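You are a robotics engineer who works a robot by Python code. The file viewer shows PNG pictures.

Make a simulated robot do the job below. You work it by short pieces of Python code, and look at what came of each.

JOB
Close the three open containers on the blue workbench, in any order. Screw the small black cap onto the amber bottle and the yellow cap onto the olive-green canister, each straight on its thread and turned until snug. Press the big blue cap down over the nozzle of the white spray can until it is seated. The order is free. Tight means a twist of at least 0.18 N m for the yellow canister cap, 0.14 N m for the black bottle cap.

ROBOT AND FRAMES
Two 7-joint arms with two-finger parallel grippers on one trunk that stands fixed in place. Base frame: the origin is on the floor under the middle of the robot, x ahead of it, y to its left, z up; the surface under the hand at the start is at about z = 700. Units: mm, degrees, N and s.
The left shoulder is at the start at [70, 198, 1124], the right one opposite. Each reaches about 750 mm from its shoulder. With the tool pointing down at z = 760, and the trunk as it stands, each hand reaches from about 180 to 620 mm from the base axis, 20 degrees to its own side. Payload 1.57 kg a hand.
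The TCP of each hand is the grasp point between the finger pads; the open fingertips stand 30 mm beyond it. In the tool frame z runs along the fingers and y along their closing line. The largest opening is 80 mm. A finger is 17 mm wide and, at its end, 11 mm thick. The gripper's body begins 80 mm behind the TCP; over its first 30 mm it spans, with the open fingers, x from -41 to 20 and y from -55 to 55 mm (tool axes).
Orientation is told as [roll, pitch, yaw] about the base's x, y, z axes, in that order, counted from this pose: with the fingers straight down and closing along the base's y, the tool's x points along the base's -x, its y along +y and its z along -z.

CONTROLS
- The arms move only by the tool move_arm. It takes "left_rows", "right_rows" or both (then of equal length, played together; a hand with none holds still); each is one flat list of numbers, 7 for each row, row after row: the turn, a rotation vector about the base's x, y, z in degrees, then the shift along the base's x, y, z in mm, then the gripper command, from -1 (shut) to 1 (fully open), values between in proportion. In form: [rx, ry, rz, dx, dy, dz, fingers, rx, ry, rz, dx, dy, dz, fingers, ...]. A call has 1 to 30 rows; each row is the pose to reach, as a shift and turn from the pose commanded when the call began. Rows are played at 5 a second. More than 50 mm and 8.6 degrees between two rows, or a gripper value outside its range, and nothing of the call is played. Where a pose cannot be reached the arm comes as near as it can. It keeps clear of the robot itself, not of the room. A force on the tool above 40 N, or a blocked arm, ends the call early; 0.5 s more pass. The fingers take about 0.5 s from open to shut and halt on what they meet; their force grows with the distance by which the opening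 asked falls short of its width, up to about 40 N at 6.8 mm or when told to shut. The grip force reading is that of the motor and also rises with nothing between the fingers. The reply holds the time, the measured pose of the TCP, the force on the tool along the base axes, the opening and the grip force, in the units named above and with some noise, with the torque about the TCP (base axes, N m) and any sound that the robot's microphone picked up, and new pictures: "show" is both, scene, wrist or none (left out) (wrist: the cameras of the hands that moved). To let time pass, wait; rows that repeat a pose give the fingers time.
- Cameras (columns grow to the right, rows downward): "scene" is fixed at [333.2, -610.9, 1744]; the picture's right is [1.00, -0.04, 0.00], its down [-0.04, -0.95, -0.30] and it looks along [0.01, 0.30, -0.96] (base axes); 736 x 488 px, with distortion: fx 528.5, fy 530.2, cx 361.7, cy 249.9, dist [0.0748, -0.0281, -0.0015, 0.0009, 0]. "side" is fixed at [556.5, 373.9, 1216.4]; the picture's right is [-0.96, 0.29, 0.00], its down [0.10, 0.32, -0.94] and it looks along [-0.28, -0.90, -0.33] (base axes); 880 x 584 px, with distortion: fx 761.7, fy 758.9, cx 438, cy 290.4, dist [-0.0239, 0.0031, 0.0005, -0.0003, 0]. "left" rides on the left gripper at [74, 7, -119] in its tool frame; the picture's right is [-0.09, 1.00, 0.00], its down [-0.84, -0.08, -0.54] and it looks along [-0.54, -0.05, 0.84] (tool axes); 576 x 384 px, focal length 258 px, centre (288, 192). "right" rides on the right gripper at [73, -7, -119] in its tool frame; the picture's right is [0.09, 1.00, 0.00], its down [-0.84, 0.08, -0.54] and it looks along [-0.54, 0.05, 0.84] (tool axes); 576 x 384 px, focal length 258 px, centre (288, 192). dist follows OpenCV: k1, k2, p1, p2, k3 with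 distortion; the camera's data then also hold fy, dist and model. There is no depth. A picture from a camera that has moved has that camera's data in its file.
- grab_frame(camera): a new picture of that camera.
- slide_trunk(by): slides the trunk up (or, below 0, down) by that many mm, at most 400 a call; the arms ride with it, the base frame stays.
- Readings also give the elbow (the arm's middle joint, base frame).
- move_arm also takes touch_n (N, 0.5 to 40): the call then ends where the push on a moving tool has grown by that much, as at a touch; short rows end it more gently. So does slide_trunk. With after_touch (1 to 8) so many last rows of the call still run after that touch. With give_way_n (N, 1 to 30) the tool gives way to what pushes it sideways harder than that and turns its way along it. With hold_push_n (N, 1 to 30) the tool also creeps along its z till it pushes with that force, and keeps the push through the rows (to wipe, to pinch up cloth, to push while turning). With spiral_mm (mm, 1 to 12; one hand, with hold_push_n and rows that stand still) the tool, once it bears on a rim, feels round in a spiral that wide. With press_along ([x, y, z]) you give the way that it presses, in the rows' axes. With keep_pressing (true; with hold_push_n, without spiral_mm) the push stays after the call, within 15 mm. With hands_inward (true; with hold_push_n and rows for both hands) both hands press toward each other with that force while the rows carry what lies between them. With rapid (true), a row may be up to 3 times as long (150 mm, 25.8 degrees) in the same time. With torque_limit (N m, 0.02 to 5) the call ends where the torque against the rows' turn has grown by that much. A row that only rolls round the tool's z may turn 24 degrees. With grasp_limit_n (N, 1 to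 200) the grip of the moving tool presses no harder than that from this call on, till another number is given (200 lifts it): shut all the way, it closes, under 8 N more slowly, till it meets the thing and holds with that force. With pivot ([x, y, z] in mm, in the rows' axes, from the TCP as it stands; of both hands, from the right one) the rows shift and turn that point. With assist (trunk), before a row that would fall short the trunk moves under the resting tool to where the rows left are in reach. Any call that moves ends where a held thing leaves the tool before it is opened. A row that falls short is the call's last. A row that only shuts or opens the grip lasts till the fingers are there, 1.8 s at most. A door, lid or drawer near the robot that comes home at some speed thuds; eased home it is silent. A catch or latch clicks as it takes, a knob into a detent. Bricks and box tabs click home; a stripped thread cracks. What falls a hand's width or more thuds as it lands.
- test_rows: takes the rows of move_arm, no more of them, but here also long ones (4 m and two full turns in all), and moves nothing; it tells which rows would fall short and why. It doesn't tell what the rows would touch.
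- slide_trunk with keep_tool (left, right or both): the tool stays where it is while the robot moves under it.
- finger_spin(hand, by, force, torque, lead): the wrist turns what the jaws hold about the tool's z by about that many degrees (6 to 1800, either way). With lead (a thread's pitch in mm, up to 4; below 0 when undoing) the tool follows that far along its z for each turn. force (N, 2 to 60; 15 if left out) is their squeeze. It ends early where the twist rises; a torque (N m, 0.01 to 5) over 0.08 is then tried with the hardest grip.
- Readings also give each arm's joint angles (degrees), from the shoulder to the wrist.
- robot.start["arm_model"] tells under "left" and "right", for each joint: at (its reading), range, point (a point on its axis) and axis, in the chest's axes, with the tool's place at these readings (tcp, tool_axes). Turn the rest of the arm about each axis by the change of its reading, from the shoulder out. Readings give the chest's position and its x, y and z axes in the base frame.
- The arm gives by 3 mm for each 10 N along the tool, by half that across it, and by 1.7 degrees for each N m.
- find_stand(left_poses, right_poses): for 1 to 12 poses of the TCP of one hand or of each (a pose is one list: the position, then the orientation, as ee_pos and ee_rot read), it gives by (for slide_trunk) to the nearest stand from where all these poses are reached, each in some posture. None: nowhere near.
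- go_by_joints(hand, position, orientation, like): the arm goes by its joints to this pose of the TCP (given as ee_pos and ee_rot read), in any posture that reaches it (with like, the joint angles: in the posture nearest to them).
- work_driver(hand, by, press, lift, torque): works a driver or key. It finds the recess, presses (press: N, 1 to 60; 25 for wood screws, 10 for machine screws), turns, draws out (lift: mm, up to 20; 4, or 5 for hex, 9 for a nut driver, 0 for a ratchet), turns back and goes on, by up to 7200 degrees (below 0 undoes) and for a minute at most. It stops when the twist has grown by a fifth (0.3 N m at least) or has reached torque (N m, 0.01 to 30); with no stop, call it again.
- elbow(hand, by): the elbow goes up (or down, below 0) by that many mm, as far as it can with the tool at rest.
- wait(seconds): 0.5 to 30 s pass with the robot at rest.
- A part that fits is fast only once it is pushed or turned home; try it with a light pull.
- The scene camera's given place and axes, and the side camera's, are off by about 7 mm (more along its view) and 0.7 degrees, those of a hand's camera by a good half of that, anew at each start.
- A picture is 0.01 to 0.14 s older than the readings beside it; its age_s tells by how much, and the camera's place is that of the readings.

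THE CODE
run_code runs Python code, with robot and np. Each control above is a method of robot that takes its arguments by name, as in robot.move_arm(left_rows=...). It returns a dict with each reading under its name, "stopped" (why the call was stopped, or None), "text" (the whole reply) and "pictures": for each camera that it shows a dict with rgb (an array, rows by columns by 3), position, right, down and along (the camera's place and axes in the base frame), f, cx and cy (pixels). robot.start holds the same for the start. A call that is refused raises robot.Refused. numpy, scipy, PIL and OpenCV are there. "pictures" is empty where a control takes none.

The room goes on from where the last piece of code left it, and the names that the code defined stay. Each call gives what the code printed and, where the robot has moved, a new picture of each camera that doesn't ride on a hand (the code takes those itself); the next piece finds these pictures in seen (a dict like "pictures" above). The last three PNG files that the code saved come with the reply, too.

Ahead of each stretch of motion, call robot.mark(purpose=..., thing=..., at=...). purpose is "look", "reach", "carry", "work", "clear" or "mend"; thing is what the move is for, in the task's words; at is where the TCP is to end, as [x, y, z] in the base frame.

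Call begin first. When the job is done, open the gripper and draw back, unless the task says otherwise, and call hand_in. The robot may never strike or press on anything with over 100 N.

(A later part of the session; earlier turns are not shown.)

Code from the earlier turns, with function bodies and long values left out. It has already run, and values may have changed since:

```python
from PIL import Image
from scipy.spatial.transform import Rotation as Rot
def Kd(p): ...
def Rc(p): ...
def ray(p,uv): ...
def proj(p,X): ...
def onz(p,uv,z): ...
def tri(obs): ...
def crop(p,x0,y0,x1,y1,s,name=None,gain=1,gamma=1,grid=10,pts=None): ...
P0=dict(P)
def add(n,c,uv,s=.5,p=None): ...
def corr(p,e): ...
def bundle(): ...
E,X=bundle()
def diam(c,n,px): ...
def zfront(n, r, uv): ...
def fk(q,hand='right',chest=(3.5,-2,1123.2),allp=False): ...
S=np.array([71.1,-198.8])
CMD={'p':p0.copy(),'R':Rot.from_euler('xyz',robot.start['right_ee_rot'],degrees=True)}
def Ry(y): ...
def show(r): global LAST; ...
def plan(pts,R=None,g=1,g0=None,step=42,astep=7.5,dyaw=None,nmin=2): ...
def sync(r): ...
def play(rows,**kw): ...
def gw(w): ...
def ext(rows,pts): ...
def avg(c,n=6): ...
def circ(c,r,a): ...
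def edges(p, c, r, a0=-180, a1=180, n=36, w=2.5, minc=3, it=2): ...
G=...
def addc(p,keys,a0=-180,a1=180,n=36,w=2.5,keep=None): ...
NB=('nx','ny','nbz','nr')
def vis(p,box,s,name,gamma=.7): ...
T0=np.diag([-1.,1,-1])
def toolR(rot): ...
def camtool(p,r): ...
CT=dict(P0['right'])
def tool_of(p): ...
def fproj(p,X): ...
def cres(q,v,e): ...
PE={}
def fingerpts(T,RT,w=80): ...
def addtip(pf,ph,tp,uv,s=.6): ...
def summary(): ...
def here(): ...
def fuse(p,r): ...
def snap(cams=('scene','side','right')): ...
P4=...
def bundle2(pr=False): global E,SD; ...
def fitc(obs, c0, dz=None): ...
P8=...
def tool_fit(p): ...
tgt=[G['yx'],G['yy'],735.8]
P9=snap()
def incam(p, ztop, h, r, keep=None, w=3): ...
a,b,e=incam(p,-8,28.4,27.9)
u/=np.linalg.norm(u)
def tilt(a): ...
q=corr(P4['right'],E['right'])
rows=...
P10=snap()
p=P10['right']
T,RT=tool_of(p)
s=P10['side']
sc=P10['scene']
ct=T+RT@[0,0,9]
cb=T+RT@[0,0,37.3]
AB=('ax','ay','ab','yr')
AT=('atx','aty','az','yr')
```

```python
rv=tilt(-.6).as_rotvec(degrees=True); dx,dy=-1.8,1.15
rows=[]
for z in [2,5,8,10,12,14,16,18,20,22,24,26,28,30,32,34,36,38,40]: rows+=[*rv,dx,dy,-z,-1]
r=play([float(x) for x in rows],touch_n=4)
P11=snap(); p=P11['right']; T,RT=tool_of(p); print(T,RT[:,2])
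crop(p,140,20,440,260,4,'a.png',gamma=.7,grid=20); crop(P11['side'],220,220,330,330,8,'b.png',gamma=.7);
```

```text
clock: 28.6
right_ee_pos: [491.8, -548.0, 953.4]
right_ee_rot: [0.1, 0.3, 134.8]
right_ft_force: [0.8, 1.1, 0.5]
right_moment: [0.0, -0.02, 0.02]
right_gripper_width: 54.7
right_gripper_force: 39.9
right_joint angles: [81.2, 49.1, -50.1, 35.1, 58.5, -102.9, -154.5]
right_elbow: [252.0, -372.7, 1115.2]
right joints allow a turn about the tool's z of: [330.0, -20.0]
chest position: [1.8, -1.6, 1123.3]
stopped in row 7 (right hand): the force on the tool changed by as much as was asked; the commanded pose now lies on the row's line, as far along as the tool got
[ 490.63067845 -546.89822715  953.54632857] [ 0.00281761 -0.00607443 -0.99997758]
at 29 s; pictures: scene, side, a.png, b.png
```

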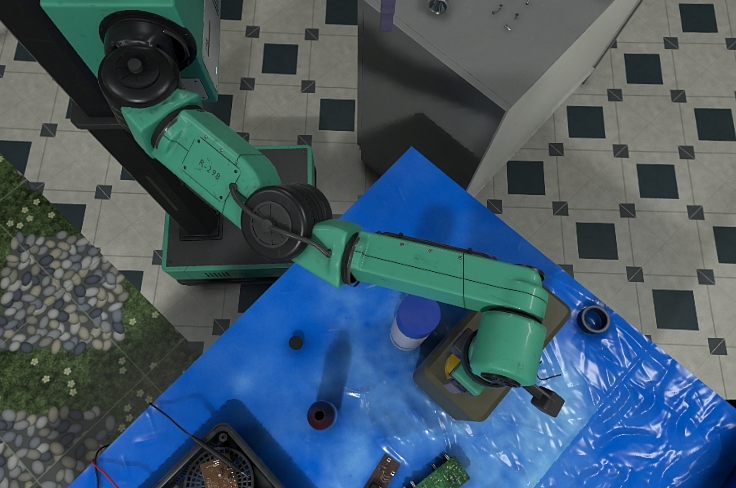

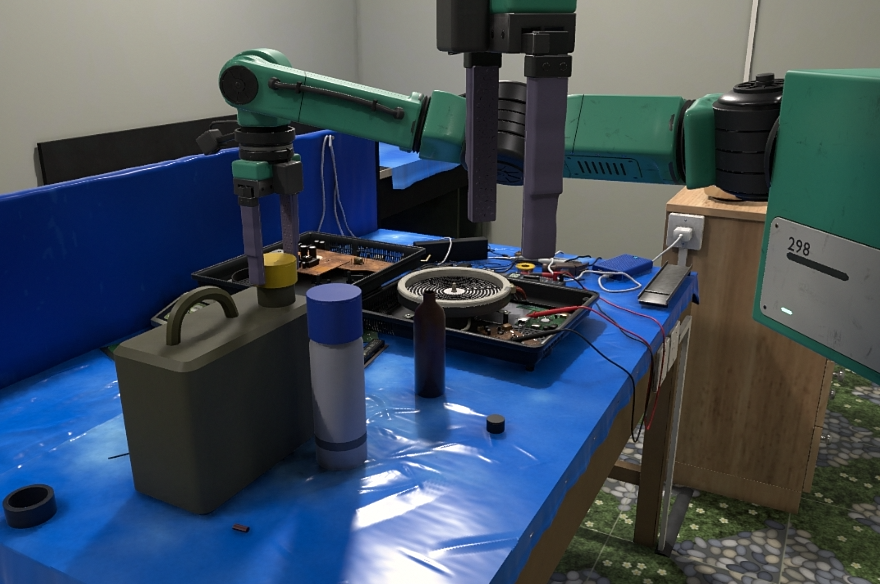

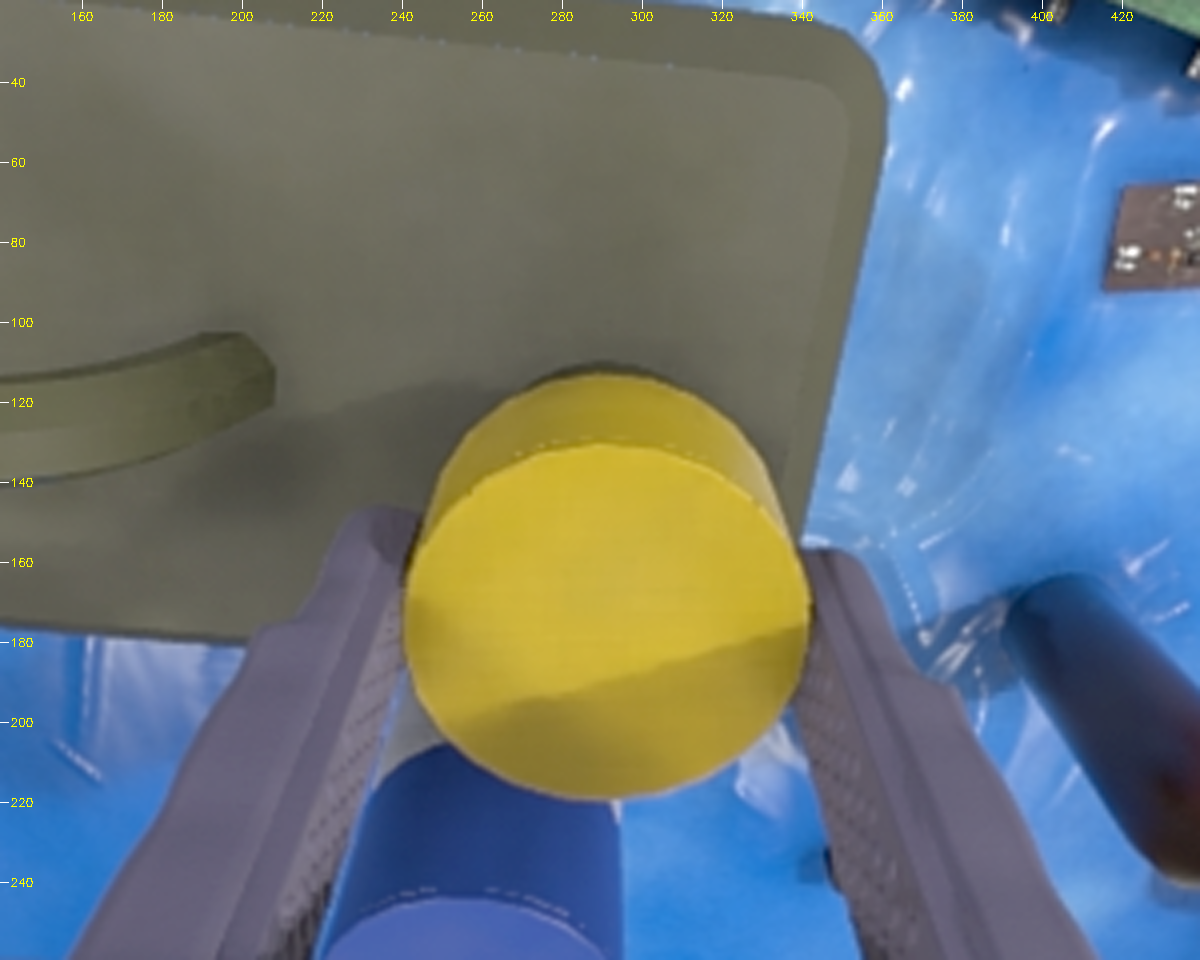

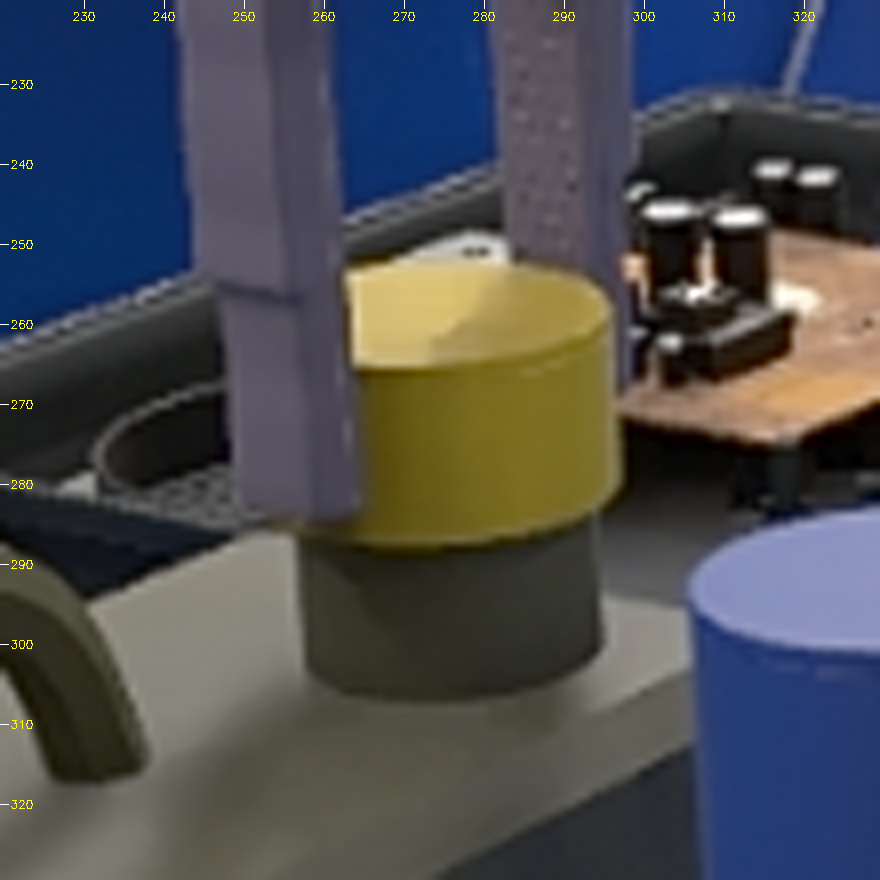

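```python
s=P11['side']; sc=P11['scene']
ct=T+RT@[0,0,9]; cb=T+RT@[0,0,37.8]
G.update(a2x=cb[0],a2y=cb[1],a2b=cb[2],a2tx=ct[0],a2ty=ct[1],a2z=ct[2])
AB=('a2x','a2y','a2b','yr');AT=('a2tx','a2ty','a2z','yr')
addc(p,AT,n=48,w=3);addc(p,AB,-50,50,16,w=2);addc(p,NB,-25,25,8,w=1.5)
addc(s,AT,keep=lambda e:e[:,0]>265);addc(s,AB,-85,85,24,keep=lambda e:e[:,0]>264);addc(sc,AB,-60,20,16,w=2)
bundle2(); summary(); print(tool_fit(p)[0]); print({k:round(SD[k],2) for k in('nx','ny','a2x','a2y','nr')})
vis(p,(240,90,340,150),12,'a.png');vis(sc,(425,330,505,410),10,'c.png');
q=corr(P4['right'],E['right']+PE[id(P4['right'])])
crop(P4['right'],215,215,290,285,12,'b.png',gamma=.6,pts=fproj(q,circ([G['nx'],G['ny'],G['nz']],23.3,np.arange(0,360,10))));
```

```text
cost 97.1
{'scene': [-0.64, 1.06, 21.38, 0.05, -0.35, 0.28], 'side': [-4.7, -4.17, -7.39, 0.06, -0.08, -0.05], 'left': [1.4, 0.09, -2.83, -0.07, -0.29, 0.13], 'right': [-0.83, -2.46, 6.46, 0.21, 0.21, 0.25]}
zt=699.5  bx=494.7  by=-240.1  bz=752.2  br=32.1  yx=317.7  yy=-388.1  yz=728.0  yr=27.7  kx=219.2  ky=-472.4  kz=716.0  kr=12.5  cx=431.1  cy=-462.1  crz=871.2  crr=28.0  cnz=893.1  cnr=5.8  cr=32.2  cs1=728.0  cs2=740.0  nx=491.1  ny=-547.8  nz=915.4  nr=22.9  nri=20.6  nbz=888.5  ox=272.9  oy=-604.4  oz=858.7  ori=7.0  fw=8.1  fz=29.1  rx=562.9  ry=-349.4  rz=702.5  hx=430.6  hy=-461.3  hz=958.1  hb=904.8  ax=493.3  ay=-549.3  ab=925.4  atx=492.8  aty=-549.0  az=954.6  a2x=491.7  a2y=-548.1  a2b=916.0  a2tx=491.4  a2ty=-547.9  a2z=944.8
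[ 490.77257328 -547.3391554   953.58115745]
{'nx': np.float64(0.31), 'ny': np.float64(0.32), 'a2x': np.float64(0.29), 'a2y': np.float64(0.32), 'nr': np.float64(0.3)}
at 29 s; pictures: a.png, c.png, b.png
```

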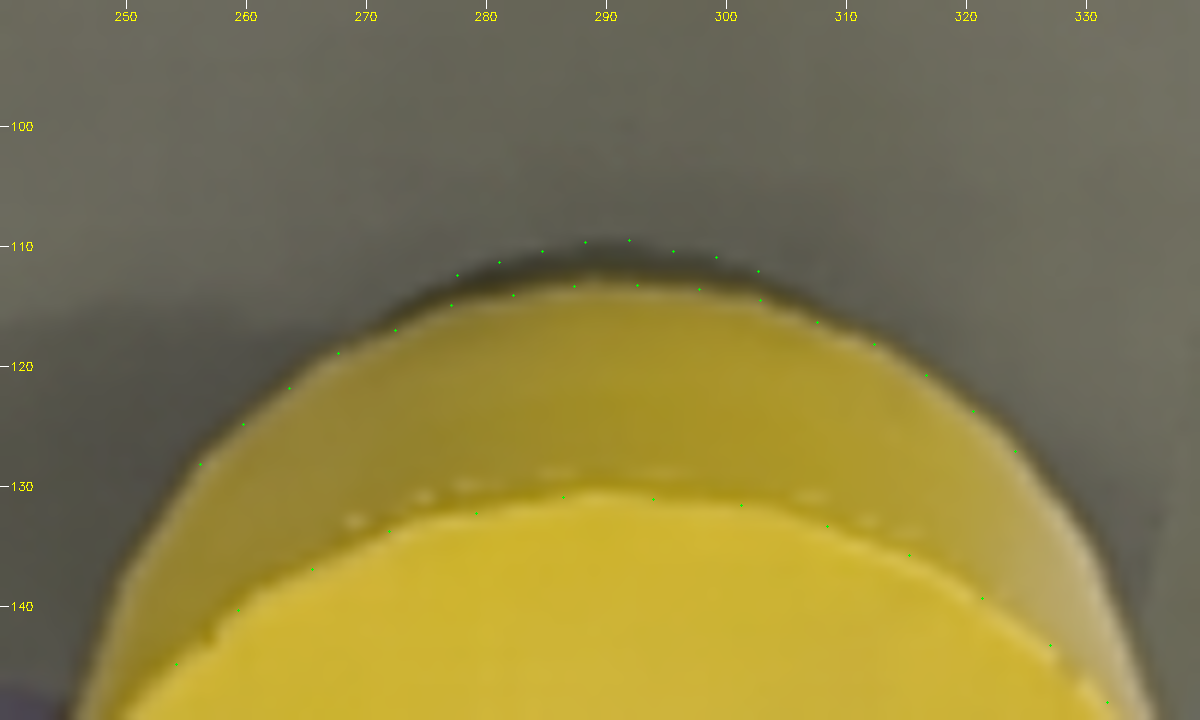

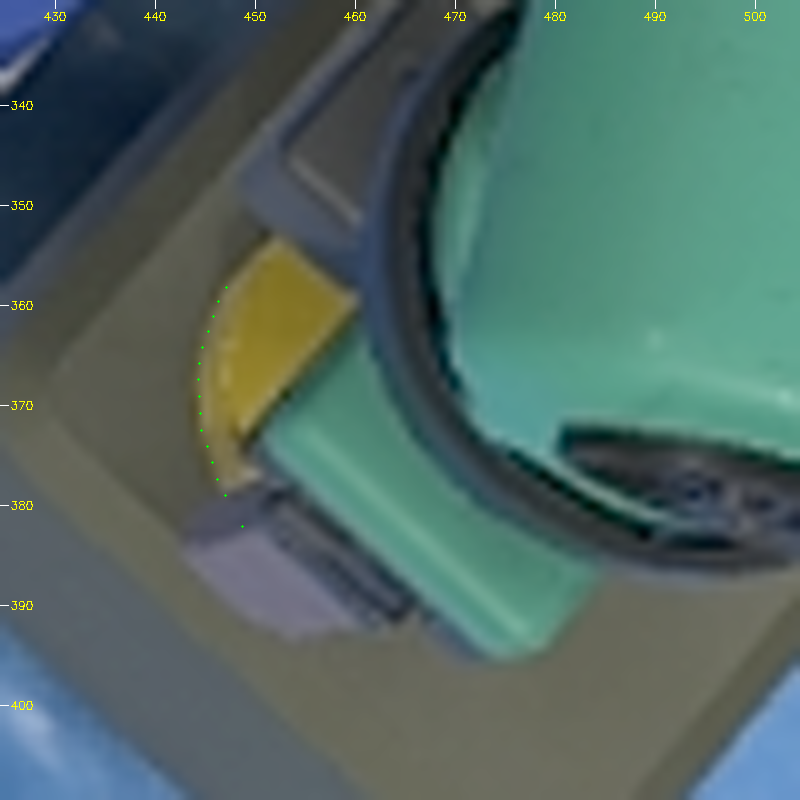

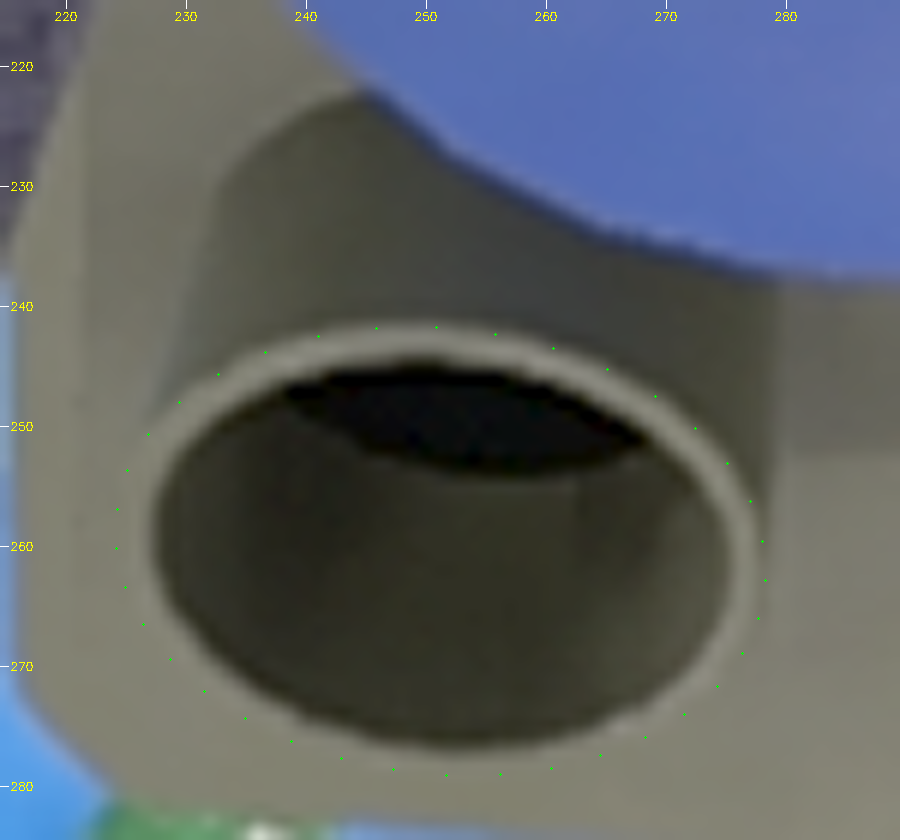

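```python
robot.mark(purpose='carry',thing='yellow cap',at=[G['nx'],G['ny'],932])
r=play([0,0,0,-.65,.35,0,-1]*8,hold_push_n=5)
P12=snap(); p=P12['right']; T,RT=tool_of(p); print(T,RT[:,2])
crop(p,140,20,440,260,4,'a.png',gamma=.7,grid=20); crop(P12['side'],220,220,330,330,8,'b.png',gamma=.7);
```

```text
clock: 30.5
right_ee_pos: [490.7, -546.4, 942.3]
right_ee_rot: [0.1, 0.4, 134.6]
right_ft_force: [-0.5, -0.2, -0.5]
right_mean force: [0.03, 0.31, 0.37]
right_moment: [-0.02, 0.01, -0.01]
right_gripper_width: 54.7
right_gripper_force: 39.7
right_joint angles: [78.4, 50.0, -49.0, 37.3, 59.0, -102.1, -153.6]
right_elbow: [245.4, -375.2, 1107.2]
right joints allow a turn about the tool's z of: [340.0, -20.0]
chest position: [1.8, -1.8, 1123.4]
[ 490.48480801 -547.18098697  941.81166792] [ 0.00464652 -0.00704443 -0.99996439]
at 30 s; pictures: scene, side, a.png, b.png
```

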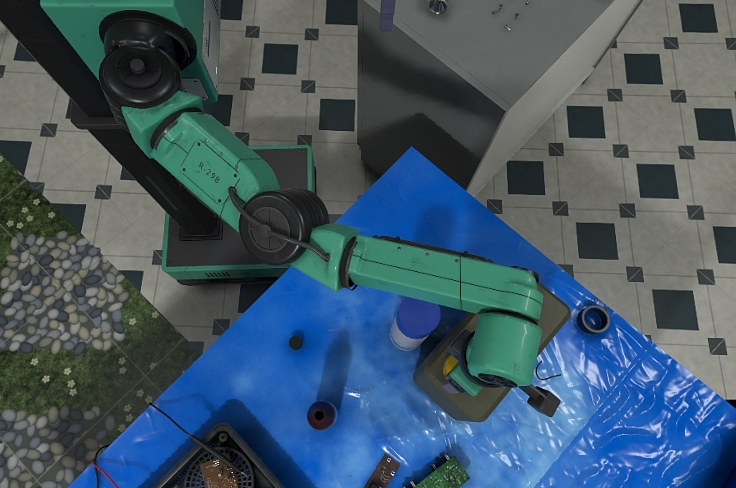

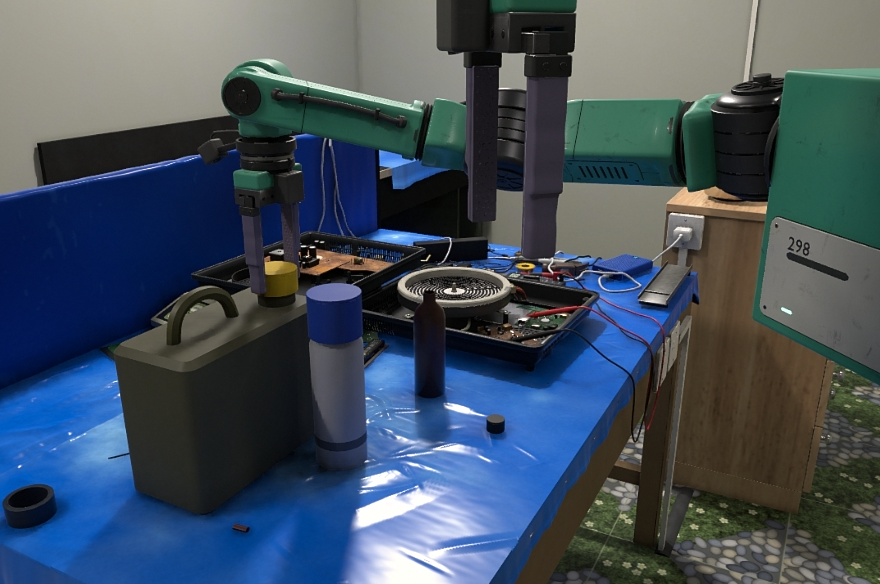

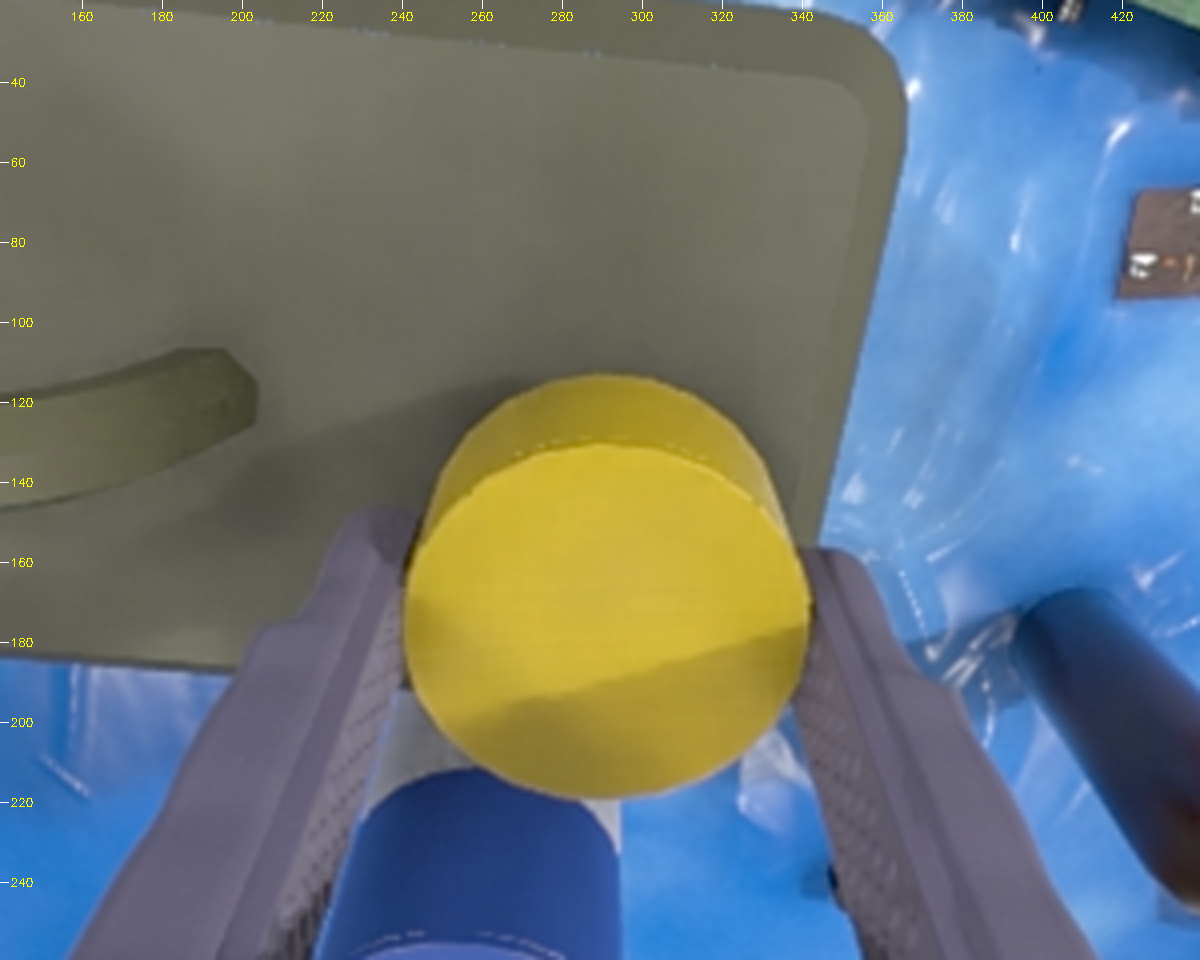

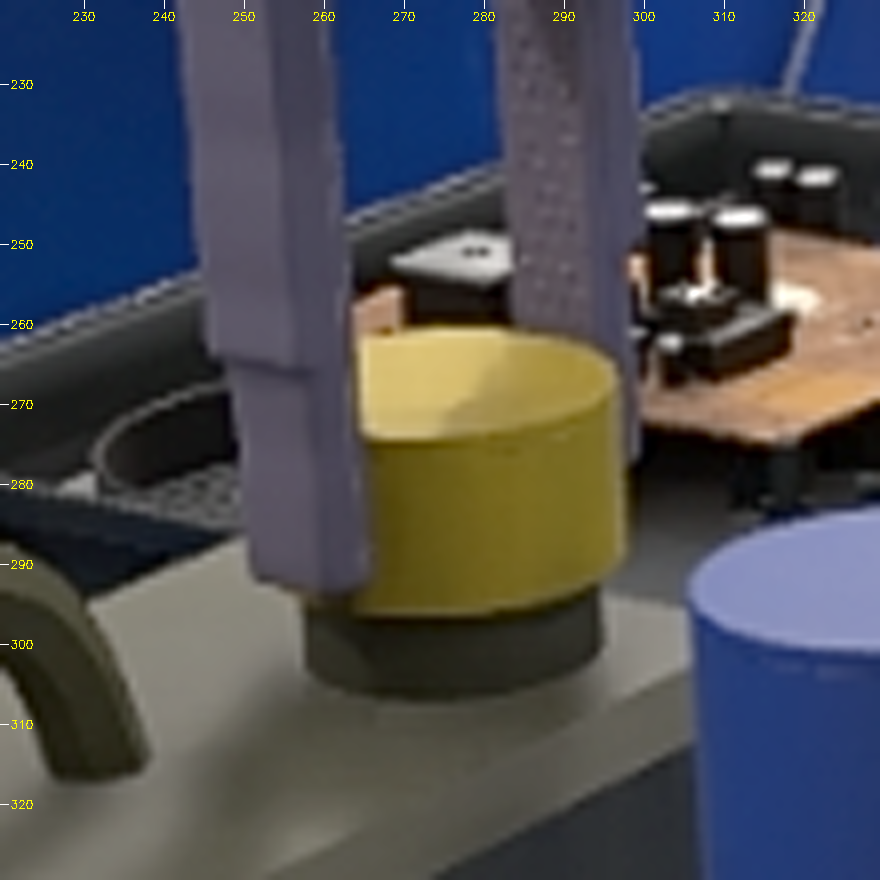

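```python
r=play([0,0,0,0,0,0,-1]*8,hold_push_n=8)
P13=snap(); p=P13['right']; T,RT=tool_of(p); print(T,RT[:,2])
crop(P13['side'],220,220,330,330,8,'b.png',gamma=.7);
```

```text
clock: 32.4
right_ee_pos: [489.5, -547.1, 931.0]
right_ee_rot: [0.2, 0.4, 134.6]
right_ft_force: [0.7, -1.8, 8.3]
right_mean force: [0.64, -0.98, 4.07]
right_moment: [0.03, 0.12, -0.03]
right_gripper_width: 54.7
right_gripper_force: 39.4
right_joint angles: [76.9, 49.9, -48.7, 37.0, 59.2, -100.6, -153.8]
right_elbow: [247.2, -375.6, 1100.9]
right joints allow a turn about the tool's z of: [340.0, -20.0]
chest position: [1.6, -0.8, 1123.2]
[ 488.99386865 -546.53841211  930.94315486] [ 0.00379452 -0.00725291 -0.9999665 ]
at 32 s; pictures: scene, side, b.png
```

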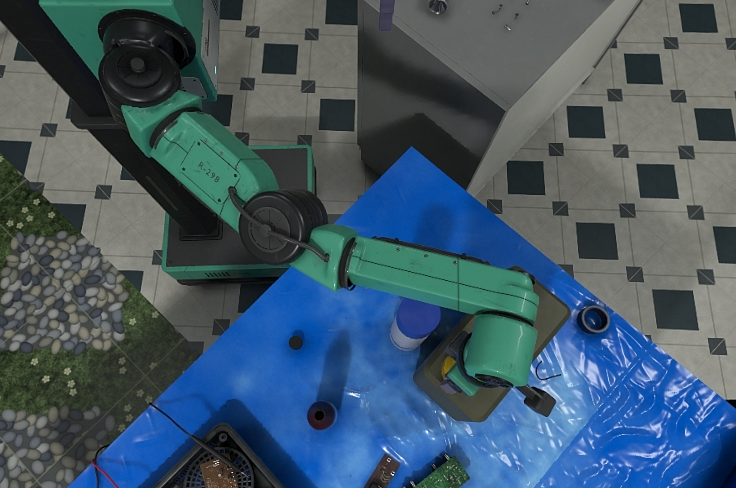

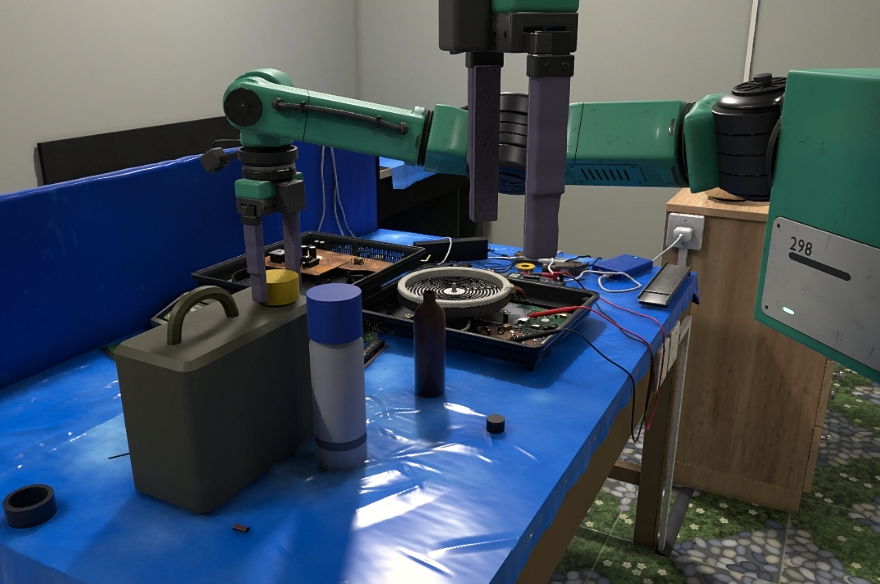

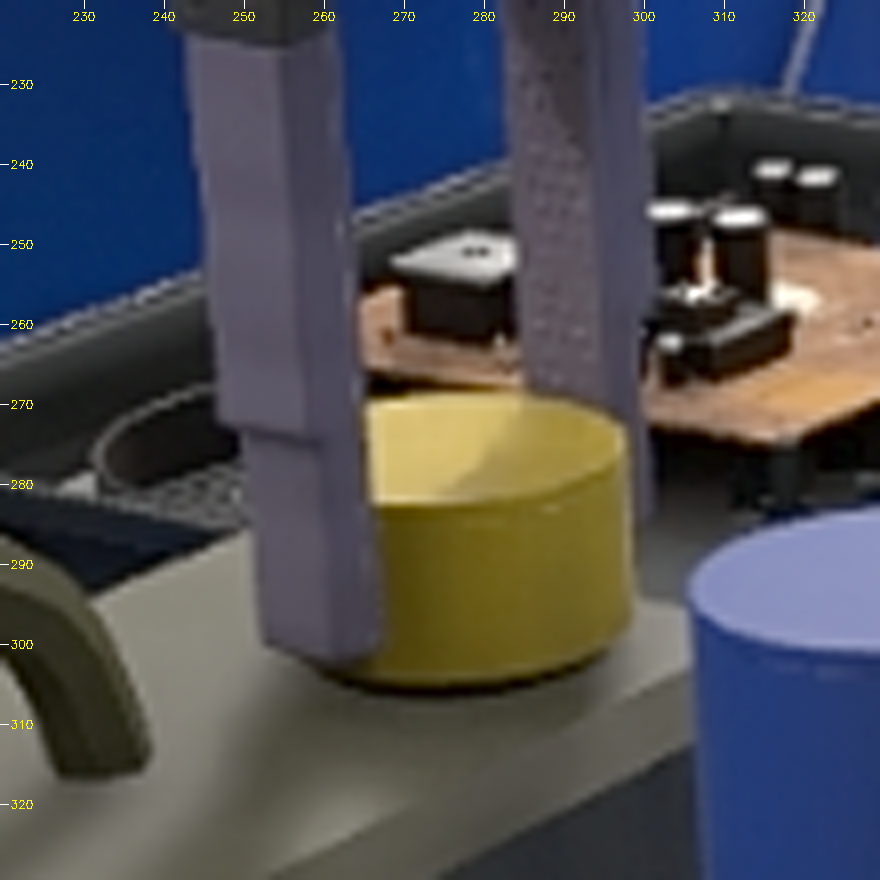

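```python
def turn(angles,axis,shift=(0,0,0),g=-1,**kw):
    axis=np.array(axis)/np.linalg.norm(axis); rows=[]
    for a in angles: rows+=[*(axis*a),*shift,g]
    return play([float(x) for x in rows],**kw)
AX=[.007,-.007,-1]
robot.mark(purpose='work',thing='yellow cap',at=[G['nx'],G['ny'],928])
r=turn([4,12,24]+list(range(39,235,15))+[243],AX,(.3,-.4,0),hold_push_n=10,torque_limit=.15)
P14=snap(); p=P14['right']; T,RT=tool_of(p); print(T,RT[:,2])
crop(P14['side'],220,220,330,330,8,'b.png',gamma=.7);crop(p,0,0,576,384,2,'a.png',gamma=.7,grid=0);
```

```text
clock: 36.5
right_ee_pos: [489.8, -548.2, 927.3]
right_ee_rot: [0.2, -0.2, -108.0]
right_ft_force: [-1.7, -1.9, 8.6]
right_moment: [0.07, 0.04, 0.06]
right_gripper_width: 54.7
right_gripper_force: 39.9
right_joint angles: [78.3, 38.1, -17.3, 22.4, 24.6, -100.8, 78.7]
right_elbow: [274.1, -344.1, 1110.6]
right joints allow a turn about the tool's z of: [90.0, -260.0]
chest position: [1.5, -1.2, 1123.2]
[ 489.28834814 -547.87936292  927.44060921] [ 0.00175397 -0.00423042 -0.99998951]
at 37 s; pictures: scene, side, b.png, a.png
```

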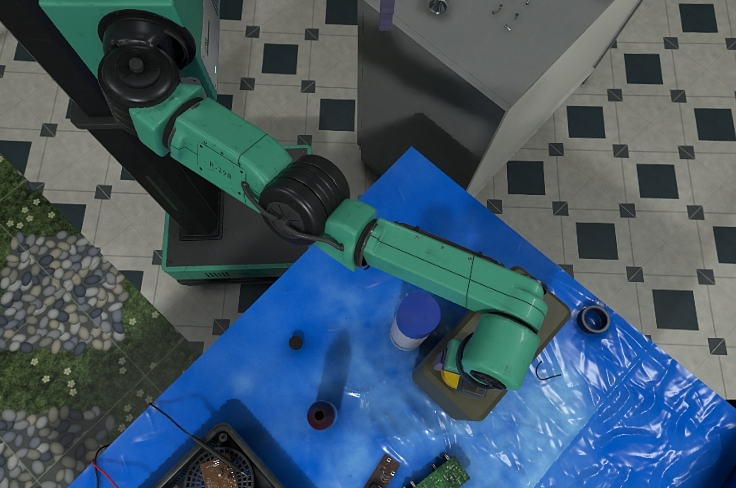

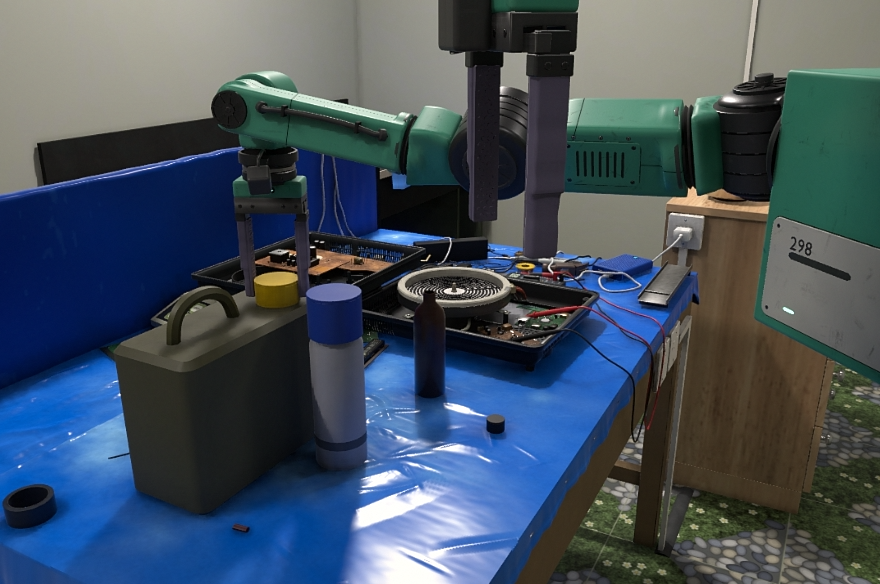

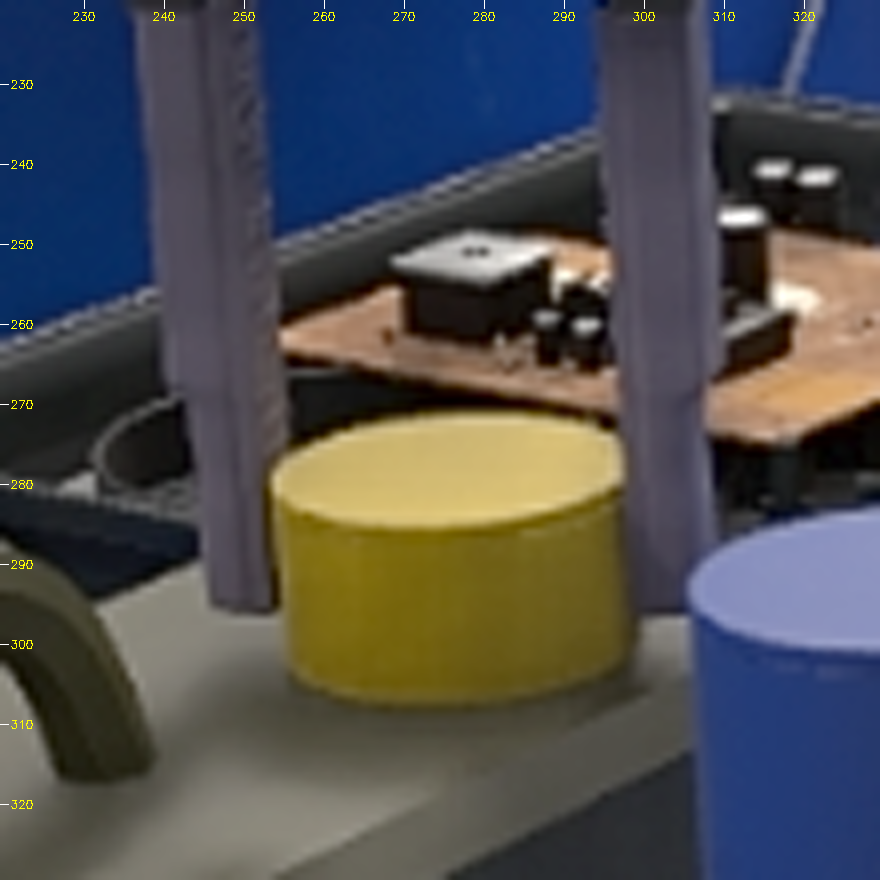

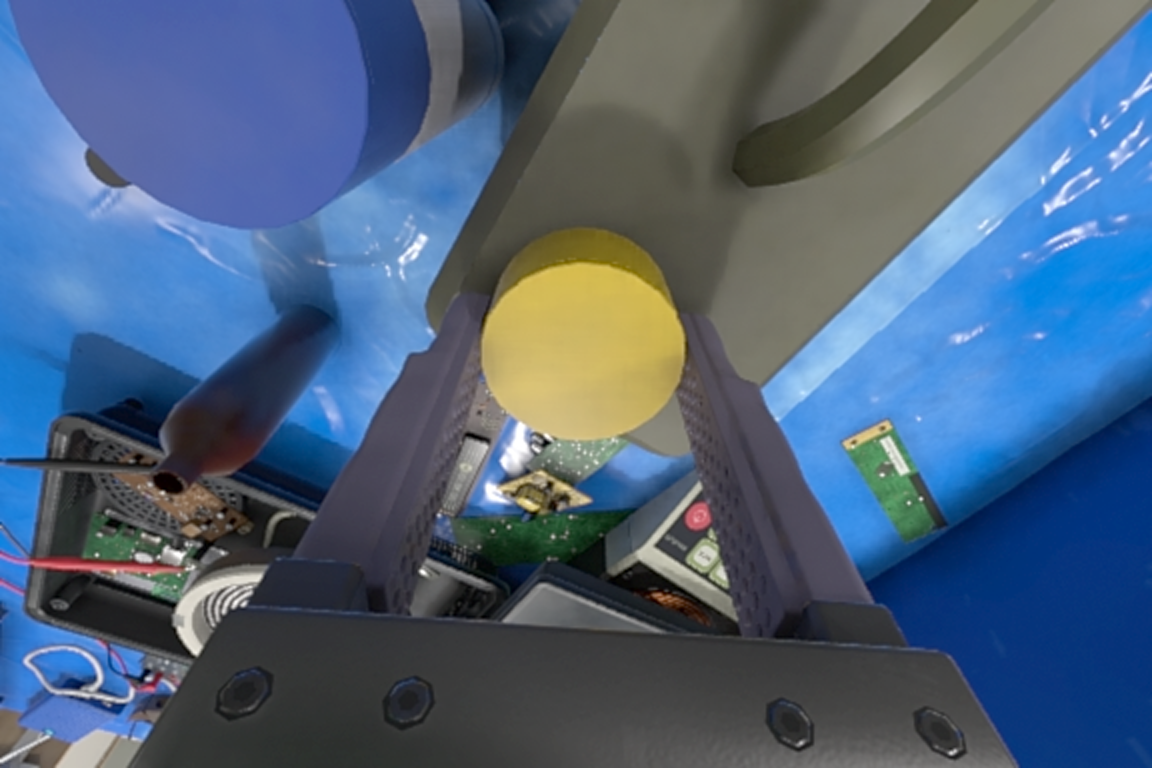

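```python
r=turn(list(range(4,88,4)),AX,hold_push_n=12,torque_limit=.2)
P15=snap(); p=P15['right']; T,RT=tool_of(p); print(T,RT[:,2])
crop(P15['side'],220,220,330,330,8,'b.png',gamma=.7);
```

```text
clock: 38.3
right_ee_pos: [490.1, -547.7, 927.8]
right_ee_rot: [0.3, -0.2, -124.8]
right_ft_force: [0.2, -1.0, 2.0]
right_moment: [-0.02, -0.01, -0.01]
right_gripper_width: 54.7
right_gripper_force: 40.5
right_joint angles: [80.5, 37.5, -18.1, 19.0, 23.9, -99.4, 94.5]
right_elbow: [276.2, -343.2, 1118.0]
right joints allow a turn about the tool's z of: [80.0, -280.0]
chest position: [2.5, -2.0, 1122.7]
stopped in row 5 (right hand): the torque grew by the amount asked; the commanded pose is now the measured one
[ 489.86969444 -547.41134761  927.71005552] [ 0.00216212 -0.00435445 -0.99998818]
at 38 s; pictures: scene, side, b.png
```

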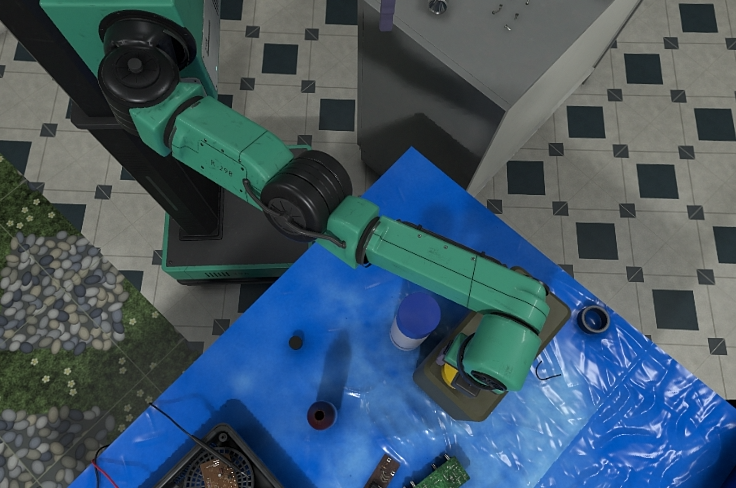

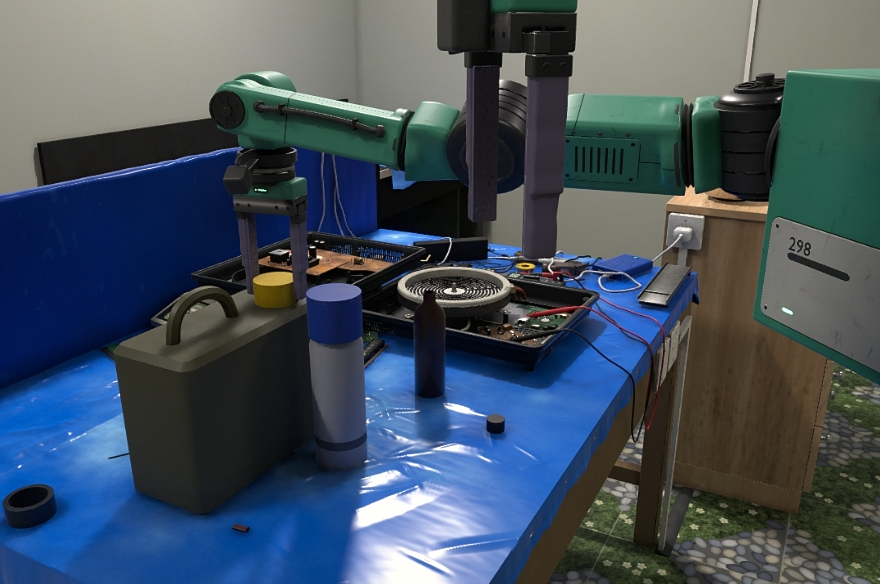

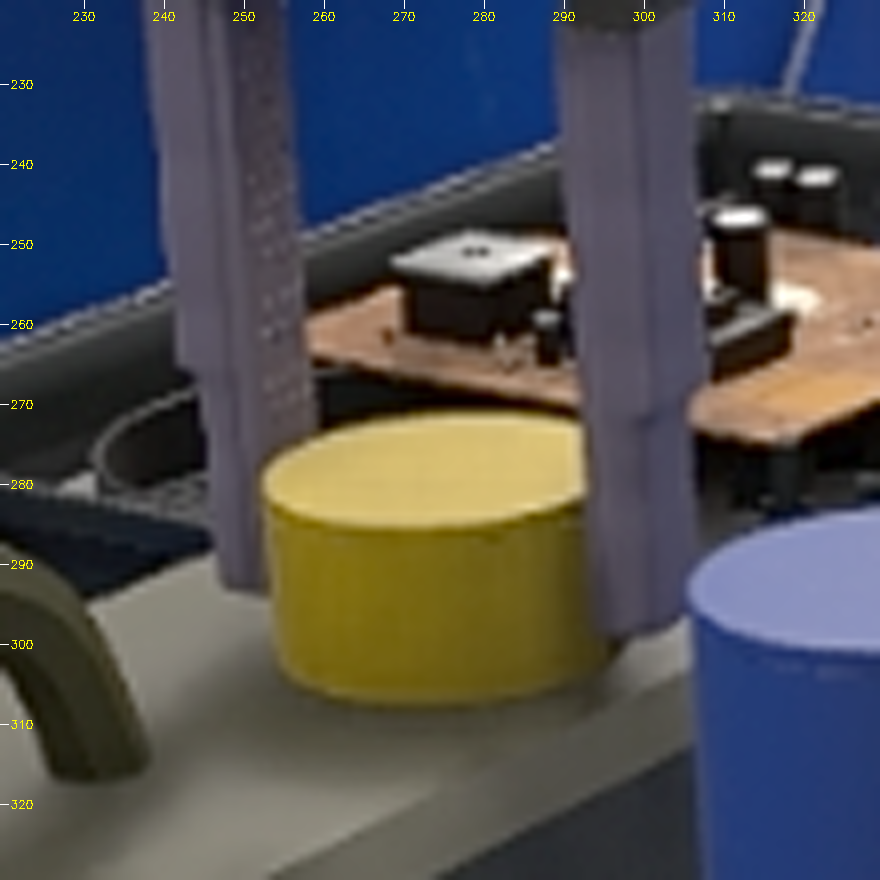

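```python
r=turn(list(np.arange(1,25)*1.5),RT[:,2],hold_push_n=12,torque_limit=.29)
P16=snap(); p=P16['right']; T,RT=tool_of(p); print(T,RT[:,2])
Image.fromarray(np.hstack([crop(D['side'],100,250,340,520,3,gamma=.7,grid=20) for D in(P0,P16)])).save('a.png')
```

```text
clock: 39.6
right_ee_pos: [490.0, -547.7, 927.8]
right_ee_rot: [0.3, -0.3, -127.3]
right_ft_force: [-0.3, -0.2, 3.2]
right_moment: [-0.01, 0.02, -0.13]
right_gripper_width: 54.7
right_gripper_force: 40.0
right_joint angles: [80.7, 37.4, -17.9, 18.6, 23.5, -99.3, 97.0]
right_elbow: [274.5, -341.7, 1118.2]
right joints allow a turn about the tool's z of: [70.0, -280.0]
chest position: [2.5, -1.9, 1122.7]
stopped in row 3 (right hand): the torque grew by the amount asked; the commanded pose is now the measured one
[ 490.04893195 -547.74286535  928.2933498 ] [ 0.00156017 -0.00653331 -0.99997744]
at 40 s; pictures: scene, side, a.png
```

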